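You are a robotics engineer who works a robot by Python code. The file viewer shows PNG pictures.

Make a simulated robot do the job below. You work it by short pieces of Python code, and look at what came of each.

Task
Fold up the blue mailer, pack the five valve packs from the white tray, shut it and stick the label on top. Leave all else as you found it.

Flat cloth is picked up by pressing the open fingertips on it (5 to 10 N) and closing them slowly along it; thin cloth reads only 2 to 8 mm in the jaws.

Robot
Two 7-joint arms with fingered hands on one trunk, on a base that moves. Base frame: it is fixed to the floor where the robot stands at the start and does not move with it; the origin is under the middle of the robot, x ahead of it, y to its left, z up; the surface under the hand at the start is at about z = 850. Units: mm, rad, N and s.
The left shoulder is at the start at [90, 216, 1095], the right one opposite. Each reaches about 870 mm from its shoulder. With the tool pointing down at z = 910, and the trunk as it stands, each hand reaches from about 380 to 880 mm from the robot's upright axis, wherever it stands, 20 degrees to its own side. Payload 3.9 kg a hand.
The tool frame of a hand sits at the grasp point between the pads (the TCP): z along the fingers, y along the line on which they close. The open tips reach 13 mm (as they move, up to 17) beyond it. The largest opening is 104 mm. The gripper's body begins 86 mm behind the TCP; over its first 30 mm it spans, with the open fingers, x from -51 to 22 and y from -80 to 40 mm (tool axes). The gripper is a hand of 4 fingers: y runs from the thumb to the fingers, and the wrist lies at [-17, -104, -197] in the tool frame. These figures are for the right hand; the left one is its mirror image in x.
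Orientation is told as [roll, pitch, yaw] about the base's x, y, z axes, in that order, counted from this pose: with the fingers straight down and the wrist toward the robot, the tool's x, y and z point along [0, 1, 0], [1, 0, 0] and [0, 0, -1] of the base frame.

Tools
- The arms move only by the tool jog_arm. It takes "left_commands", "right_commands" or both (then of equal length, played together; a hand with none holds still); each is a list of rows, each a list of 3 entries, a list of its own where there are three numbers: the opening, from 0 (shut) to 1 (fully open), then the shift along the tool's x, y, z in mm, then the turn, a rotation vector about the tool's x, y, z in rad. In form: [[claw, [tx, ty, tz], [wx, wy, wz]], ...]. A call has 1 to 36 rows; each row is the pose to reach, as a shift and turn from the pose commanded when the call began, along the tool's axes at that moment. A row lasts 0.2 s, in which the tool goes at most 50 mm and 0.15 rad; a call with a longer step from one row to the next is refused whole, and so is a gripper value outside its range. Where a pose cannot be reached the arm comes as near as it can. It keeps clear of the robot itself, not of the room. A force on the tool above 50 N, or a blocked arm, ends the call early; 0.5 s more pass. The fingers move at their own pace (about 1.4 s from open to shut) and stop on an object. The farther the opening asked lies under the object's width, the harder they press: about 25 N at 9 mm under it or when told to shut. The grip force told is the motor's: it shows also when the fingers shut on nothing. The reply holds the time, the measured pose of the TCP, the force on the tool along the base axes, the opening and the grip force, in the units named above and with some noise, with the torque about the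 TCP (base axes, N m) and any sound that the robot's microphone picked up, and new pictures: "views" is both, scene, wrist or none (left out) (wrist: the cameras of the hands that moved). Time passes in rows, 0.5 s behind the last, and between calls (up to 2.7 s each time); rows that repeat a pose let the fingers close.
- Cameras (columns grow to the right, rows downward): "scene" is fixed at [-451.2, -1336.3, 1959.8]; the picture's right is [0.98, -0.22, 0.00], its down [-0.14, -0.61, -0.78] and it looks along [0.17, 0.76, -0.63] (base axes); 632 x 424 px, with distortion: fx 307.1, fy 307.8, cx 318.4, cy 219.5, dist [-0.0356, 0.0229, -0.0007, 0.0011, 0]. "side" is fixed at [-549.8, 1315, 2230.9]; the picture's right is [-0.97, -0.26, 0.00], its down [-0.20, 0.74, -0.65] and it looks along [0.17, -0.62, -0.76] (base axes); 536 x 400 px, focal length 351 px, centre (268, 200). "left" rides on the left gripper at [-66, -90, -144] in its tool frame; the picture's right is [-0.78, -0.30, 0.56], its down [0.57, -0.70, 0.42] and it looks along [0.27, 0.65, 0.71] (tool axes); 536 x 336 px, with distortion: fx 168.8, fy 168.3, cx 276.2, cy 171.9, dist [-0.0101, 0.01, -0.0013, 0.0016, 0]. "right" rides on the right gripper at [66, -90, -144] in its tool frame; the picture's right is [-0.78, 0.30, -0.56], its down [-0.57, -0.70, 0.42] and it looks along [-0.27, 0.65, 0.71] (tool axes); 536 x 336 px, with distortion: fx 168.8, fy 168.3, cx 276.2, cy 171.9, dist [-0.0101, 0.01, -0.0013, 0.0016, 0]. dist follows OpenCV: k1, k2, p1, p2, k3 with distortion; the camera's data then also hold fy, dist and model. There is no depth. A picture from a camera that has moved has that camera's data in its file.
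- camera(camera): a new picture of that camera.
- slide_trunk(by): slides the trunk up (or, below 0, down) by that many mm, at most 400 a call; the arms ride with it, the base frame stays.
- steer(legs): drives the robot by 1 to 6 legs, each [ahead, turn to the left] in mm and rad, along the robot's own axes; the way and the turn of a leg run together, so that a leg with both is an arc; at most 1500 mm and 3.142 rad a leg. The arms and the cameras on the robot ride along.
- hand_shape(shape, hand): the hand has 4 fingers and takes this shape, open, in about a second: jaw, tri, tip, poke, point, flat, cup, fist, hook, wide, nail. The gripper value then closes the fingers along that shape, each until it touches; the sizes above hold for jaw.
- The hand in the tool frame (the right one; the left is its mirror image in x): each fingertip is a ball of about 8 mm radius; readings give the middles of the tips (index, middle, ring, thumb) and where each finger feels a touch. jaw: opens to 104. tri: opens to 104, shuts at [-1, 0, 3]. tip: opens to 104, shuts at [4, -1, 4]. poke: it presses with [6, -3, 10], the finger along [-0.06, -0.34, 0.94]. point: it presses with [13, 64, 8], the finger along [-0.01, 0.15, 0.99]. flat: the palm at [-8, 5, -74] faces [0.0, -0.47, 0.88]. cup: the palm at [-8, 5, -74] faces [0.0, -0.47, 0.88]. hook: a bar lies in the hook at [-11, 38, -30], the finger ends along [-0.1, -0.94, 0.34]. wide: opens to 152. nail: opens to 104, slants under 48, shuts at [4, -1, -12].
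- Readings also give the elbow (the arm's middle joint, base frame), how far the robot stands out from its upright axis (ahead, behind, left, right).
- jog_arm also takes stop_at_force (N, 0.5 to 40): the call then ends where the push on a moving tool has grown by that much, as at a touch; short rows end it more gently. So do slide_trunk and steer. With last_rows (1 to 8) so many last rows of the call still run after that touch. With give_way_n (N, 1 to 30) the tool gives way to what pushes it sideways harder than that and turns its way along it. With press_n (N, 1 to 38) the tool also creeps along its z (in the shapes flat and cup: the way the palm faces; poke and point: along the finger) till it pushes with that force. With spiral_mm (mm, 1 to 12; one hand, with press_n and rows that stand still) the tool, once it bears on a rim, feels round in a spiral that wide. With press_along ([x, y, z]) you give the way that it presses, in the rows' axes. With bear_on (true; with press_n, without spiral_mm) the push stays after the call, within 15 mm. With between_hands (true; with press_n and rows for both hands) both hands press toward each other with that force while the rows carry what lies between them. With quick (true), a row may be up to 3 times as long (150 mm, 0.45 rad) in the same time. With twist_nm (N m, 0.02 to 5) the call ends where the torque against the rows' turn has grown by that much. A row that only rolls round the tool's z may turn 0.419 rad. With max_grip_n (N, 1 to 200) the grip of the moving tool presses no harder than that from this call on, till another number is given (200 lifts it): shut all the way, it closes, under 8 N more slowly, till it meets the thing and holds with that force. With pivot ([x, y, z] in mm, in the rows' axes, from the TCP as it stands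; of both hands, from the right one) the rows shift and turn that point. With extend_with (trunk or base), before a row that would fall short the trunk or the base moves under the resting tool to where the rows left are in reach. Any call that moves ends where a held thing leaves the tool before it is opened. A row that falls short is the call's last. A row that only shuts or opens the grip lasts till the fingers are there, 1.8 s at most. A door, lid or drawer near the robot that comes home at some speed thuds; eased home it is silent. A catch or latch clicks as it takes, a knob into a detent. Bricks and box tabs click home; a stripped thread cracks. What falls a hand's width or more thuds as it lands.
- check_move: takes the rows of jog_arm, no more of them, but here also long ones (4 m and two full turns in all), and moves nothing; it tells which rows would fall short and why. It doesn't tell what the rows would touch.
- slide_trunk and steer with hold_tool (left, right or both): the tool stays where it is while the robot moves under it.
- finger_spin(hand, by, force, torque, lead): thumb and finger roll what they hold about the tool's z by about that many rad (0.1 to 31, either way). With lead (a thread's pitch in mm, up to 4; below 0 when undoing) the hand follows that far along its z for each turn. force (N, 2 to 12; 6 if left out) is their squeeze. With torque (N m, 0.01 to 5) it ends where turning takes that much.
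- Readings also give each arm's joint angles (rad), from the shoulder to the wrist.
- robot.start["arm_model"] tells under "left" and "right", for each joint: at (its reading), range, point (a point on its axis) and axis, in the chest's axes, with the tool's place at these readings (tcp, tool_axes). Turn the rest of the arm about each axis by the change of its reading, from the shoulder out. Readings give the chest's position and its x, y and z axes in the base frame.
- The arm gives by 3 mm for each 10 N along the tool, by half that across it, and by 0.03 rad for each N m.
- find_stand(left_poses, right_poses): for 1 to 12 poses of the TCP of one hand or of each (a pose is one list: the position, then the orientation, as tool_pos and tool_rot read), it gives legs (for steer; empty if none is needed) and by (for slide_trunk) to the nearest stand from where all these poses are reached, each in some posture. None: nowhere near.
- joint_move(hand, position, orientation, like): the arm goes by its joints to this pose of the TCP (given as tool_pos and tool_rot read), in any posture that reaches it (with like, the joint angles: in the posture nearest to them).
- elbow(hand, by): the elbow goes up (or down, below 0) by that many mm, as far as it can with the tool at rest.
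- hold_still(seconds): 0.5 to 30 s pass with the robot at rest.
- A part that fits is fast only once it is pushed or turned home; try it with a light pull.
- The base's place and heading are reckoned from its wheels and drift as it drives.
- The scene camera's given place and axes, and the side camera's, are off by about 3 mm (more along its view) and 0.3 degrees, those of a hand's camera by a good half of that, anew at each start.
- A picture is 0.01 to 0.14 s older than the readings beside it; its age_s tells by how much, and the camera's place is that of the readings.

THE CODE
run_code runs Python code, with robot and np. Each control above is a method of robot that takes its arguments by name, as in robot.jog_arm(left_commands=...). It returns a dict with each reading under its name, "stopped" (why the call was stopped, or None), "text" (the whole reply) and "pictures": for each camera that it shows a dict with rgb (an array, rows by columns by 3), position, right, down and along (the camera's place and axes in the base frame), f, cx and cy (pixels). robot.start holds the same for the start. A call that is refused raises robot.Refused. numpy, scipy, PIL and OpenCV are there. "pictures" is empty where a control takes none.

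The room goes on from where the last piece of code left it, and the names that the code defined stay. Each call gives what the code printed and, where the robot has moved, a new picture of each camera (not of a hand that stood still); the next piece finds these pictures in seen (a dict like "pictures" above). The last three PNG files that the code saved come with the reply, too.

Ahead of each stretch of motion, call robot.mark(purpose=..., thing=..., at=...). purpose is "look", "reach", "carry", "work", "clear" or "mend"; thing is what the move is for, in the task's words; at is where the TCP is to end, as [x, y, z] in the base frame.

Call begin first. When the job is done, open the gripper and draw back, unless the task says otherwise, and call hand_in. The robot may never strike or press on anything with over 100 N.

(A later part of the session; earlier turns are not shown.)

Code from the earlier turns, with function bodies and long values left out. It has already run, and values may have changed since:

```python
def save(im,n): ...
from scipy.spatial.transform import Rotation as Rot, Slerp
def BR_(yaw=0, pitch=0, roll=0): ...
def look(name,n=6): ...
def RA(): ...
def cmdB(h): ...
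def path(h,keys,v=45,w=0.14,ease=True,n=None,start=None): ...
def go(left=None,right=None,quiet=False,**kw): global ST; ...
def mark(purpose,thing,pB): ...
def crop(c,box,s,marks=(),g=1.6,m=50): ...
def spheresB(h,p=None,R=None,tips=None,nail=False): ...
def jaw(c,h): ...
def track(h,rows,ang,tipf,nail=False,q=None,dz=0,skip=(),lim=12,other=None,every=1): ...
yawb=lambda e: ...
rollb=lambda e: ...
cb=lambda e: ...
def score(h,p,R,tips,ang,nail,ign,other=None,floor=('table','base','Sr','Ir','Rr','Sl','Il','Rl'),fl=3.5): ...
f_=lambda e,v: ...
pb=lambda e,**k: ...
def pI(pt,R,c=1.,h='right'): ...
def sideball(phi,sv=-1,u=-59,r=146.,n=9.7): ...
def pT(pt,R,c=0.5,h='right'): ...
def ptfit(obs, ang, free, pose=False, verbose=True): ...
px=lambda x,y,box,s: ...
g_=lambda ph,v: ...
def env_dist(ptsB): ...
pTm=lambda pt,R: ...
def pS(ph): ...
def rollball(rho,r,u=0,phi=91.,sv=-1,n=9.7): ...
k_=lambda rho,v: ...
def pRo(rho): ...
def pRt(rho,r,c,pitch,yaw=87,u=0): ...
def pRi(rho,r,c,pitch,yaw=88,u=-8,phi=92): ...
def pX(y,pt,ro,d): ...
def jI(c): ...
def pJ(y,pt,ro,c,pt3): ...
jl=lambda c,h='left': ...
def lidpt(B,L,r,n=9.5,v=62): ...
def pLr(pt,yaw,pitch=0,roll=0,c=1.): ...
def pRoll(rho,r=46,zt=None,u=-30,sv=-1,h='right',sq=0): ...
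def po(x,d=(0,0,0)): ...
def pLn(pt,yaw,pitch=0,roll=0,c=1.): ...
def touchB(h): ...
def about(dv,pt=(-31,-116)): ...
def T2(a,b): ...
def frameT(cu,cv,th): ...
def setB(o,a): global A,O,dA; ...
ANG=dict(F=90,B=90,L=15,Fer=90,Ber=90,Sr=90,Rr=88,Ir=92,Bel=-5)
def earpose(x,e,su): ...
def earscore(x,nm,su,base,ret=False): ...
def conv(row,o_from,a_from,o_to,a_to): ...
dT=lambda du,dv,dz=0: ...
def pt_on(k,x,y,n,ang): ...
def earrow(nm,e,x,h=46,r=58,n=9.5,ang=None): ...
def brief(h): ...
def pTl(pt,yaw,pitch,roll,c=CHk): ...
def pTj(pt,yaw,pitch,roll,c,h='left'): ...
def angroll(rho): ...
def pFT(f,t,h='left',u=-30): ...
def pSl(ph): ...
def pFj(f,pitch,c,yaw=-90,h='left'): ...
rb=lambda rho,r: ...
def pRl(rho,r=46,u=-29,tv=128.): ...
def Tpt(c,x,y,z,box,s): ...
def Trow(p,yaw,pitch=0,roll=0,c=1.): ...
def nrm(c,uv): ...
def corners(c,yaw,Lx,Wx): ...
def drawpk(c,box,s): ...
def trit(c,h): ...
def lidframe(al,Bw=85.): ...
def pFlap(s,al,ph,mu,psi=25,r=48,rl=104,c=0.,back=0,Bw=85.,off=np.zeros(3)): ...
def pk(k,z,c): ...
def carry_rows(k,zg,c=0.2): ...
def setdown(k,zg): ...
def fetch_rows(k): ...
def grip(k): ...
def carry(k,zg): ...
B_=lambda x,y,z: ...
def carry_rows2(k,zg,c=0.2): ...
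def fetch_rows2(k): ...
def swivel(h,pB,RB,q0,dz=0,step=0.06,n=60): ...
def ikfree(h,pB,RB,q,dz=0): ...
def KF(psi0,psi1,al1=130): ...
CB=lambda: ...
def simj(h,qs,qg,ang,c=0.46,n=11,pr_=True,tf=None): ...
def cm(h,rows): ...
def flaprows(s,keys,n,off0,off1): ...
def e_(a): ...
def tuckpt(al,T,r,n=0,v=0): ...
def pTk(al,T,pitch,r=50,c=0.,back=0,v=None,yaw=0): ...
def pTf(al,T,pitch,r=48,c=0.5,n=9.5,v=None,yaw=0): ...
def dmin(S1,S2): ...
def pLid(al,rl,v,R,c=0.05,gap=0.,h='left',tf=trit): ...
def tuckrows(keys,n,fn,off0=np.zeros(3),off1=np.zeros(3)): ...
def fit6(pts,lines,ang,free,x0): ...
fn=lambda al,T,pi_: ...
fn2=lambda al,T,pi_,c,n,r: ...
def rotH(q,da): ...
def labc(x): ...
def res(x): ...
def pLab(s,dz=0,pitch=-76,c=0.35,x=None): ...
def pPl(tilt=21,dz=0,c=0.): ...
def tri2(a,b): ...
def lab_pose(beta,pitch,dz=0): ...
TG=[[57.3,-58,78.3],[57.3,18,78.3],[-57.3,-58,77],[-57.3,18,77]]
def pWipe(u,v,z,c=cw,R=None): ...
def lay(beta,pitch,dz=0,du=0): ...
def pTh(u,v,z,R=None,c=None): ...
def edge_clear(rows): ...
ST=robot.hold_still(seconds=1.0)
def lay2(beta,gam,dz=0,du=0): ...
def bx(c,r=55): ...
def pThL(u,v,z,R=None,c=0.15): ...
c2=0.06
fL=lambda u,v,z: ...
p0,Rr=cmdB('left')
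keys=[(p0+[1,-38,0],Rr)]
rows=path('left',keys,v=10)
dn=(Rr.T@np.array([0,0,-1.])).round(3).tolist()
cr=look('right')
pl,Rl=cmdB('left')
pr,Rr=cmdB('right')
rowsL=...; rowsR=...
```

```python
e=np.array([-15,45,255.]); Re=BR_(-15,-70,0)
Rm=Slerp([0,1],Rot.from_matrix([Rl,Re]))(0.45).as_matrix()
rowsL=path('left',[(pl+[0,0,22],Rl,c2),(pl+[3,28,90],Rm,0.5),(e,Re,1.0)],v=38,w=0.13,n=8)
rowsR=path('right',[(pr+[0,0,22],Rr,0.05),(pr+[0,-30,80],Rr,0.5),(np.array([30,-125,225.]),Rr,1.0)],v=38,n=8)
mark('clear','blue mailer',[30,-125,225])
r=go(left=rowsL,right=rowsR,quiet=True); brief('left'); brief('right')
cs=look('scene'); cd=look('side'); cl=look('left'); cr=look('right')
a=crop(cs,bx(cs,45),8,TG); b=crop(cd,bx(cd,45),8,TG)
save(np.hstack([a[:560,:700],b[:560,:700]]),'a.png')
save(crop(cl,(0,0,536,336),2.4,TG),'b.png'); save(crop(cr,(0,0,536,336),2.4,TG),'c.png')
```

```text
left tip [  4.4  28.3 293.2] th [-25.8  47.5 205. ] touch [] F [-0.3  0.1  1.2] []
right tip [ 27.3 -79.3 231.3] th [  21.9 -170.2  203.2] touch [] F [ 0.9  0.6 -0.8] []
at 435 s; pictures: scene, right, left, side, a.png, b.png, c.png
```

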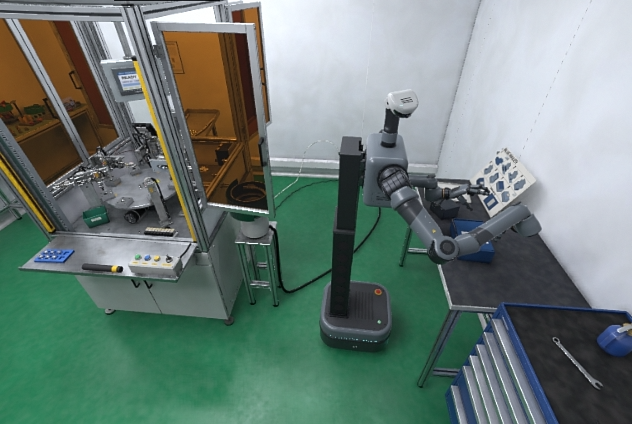

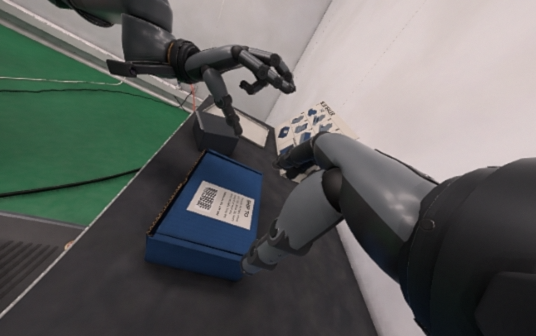

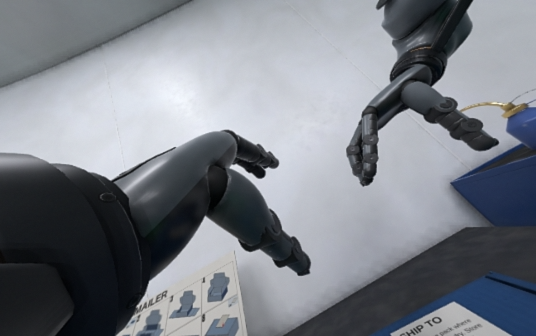

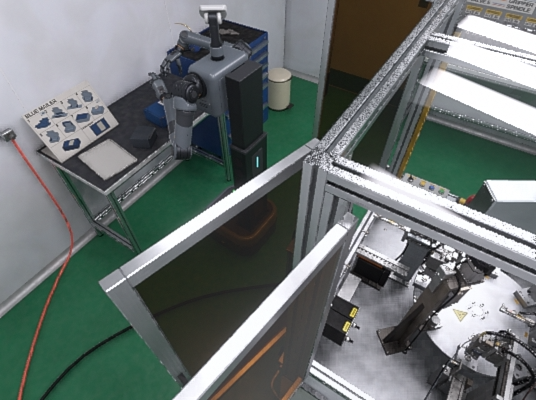

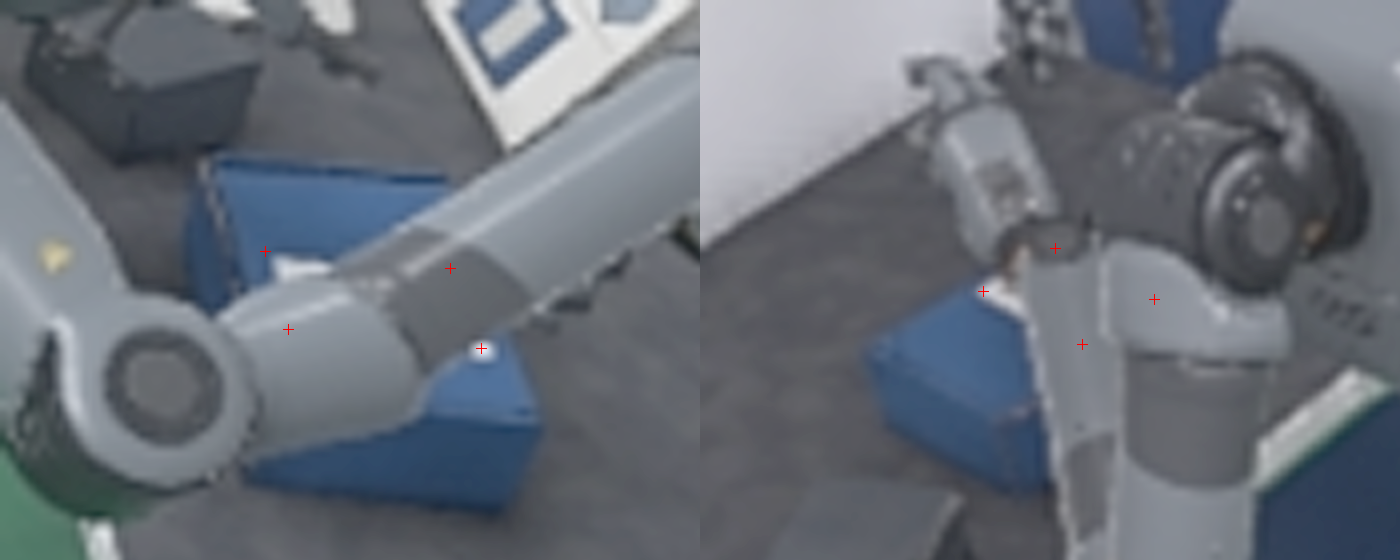

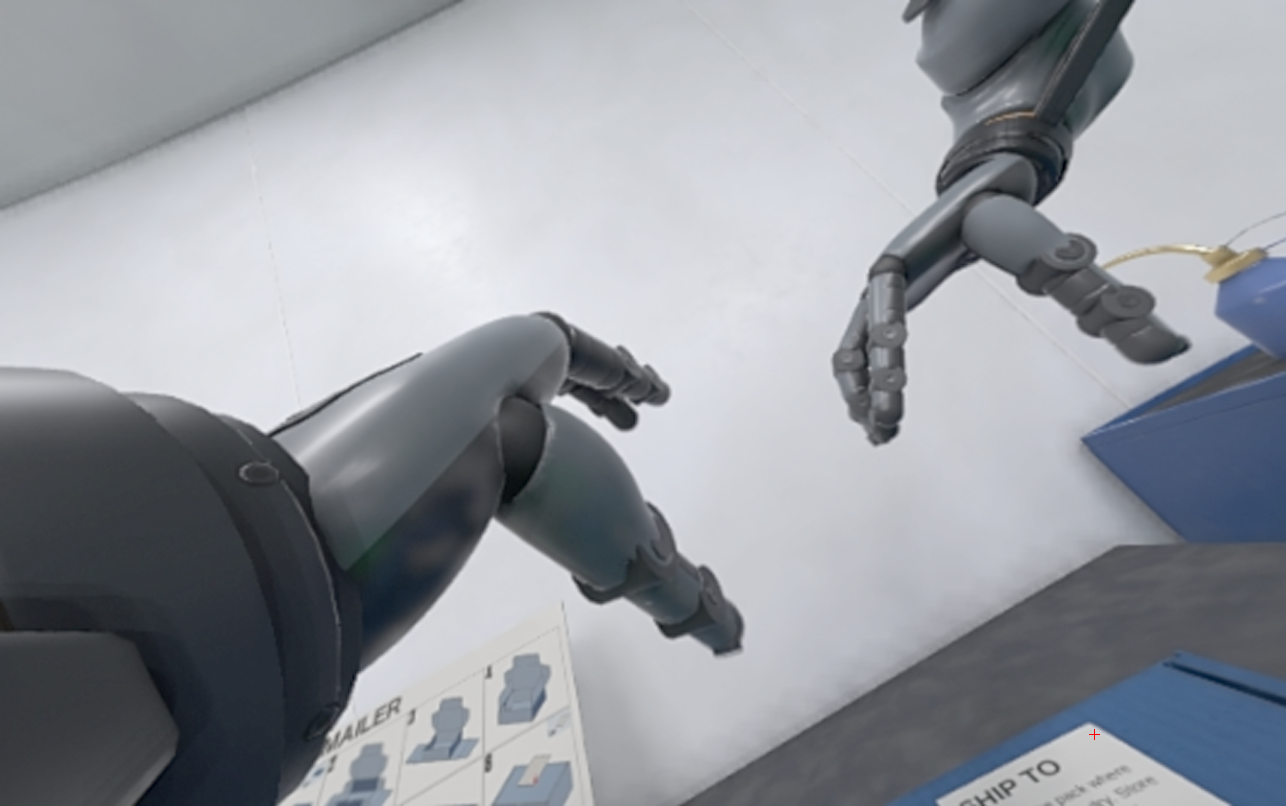

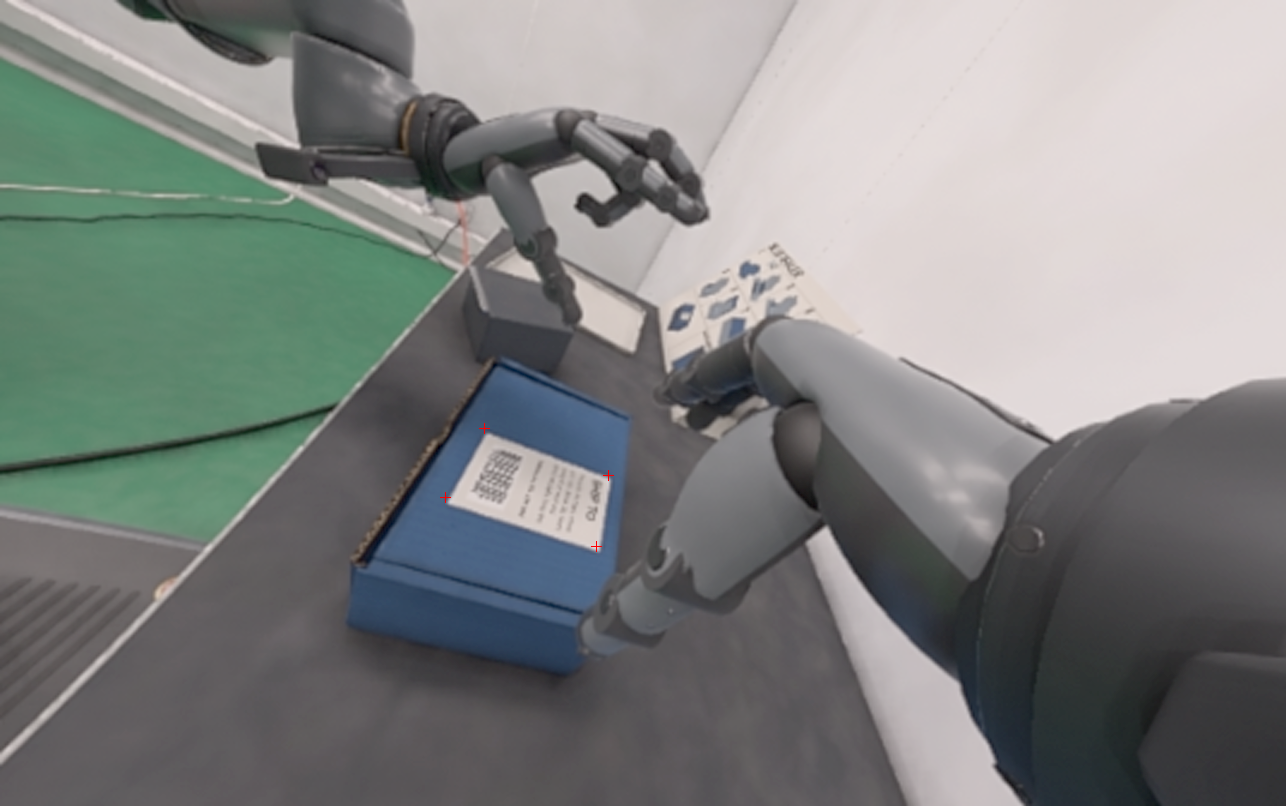

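```python
cr=look('right',10); cd=look('side',8)
save(crop(cr,(135,135,285,290),6),'c.png')
save(crop(cd,(10,70,230,210),5),'a.png')
print(ST['left_opening'],ST['right_opening'])
print([l for l in ST['text'].split('\n') if 'stop' in l or 'hard' in l or 'heard' in l])
```

```text
81.8 80.6
['stops so far: 2, the hardest at 52 N']
at 437 s; pictures: c.png, a.png
```

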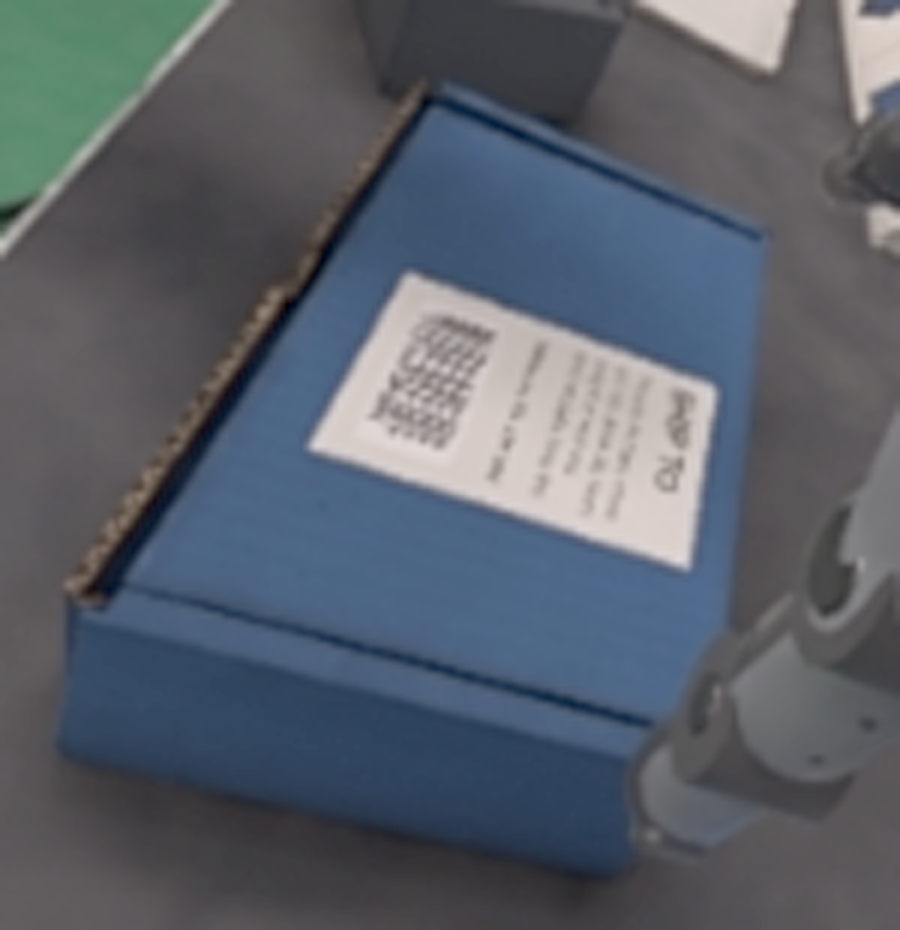

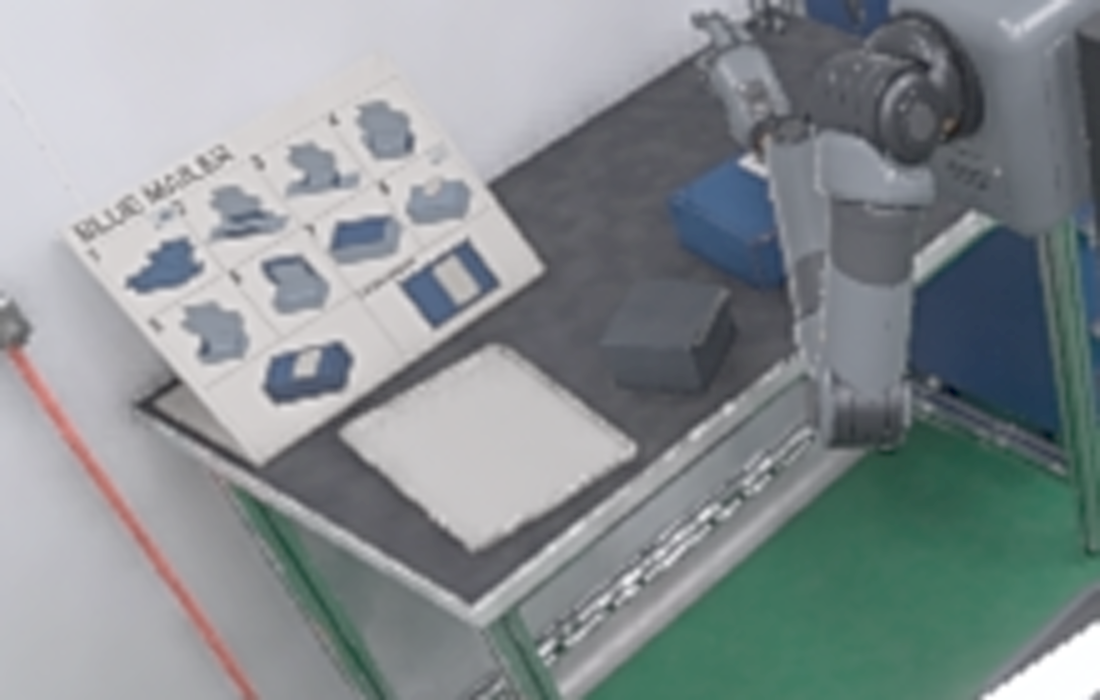

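Request:
hand_in()

```text
Handed in.
```

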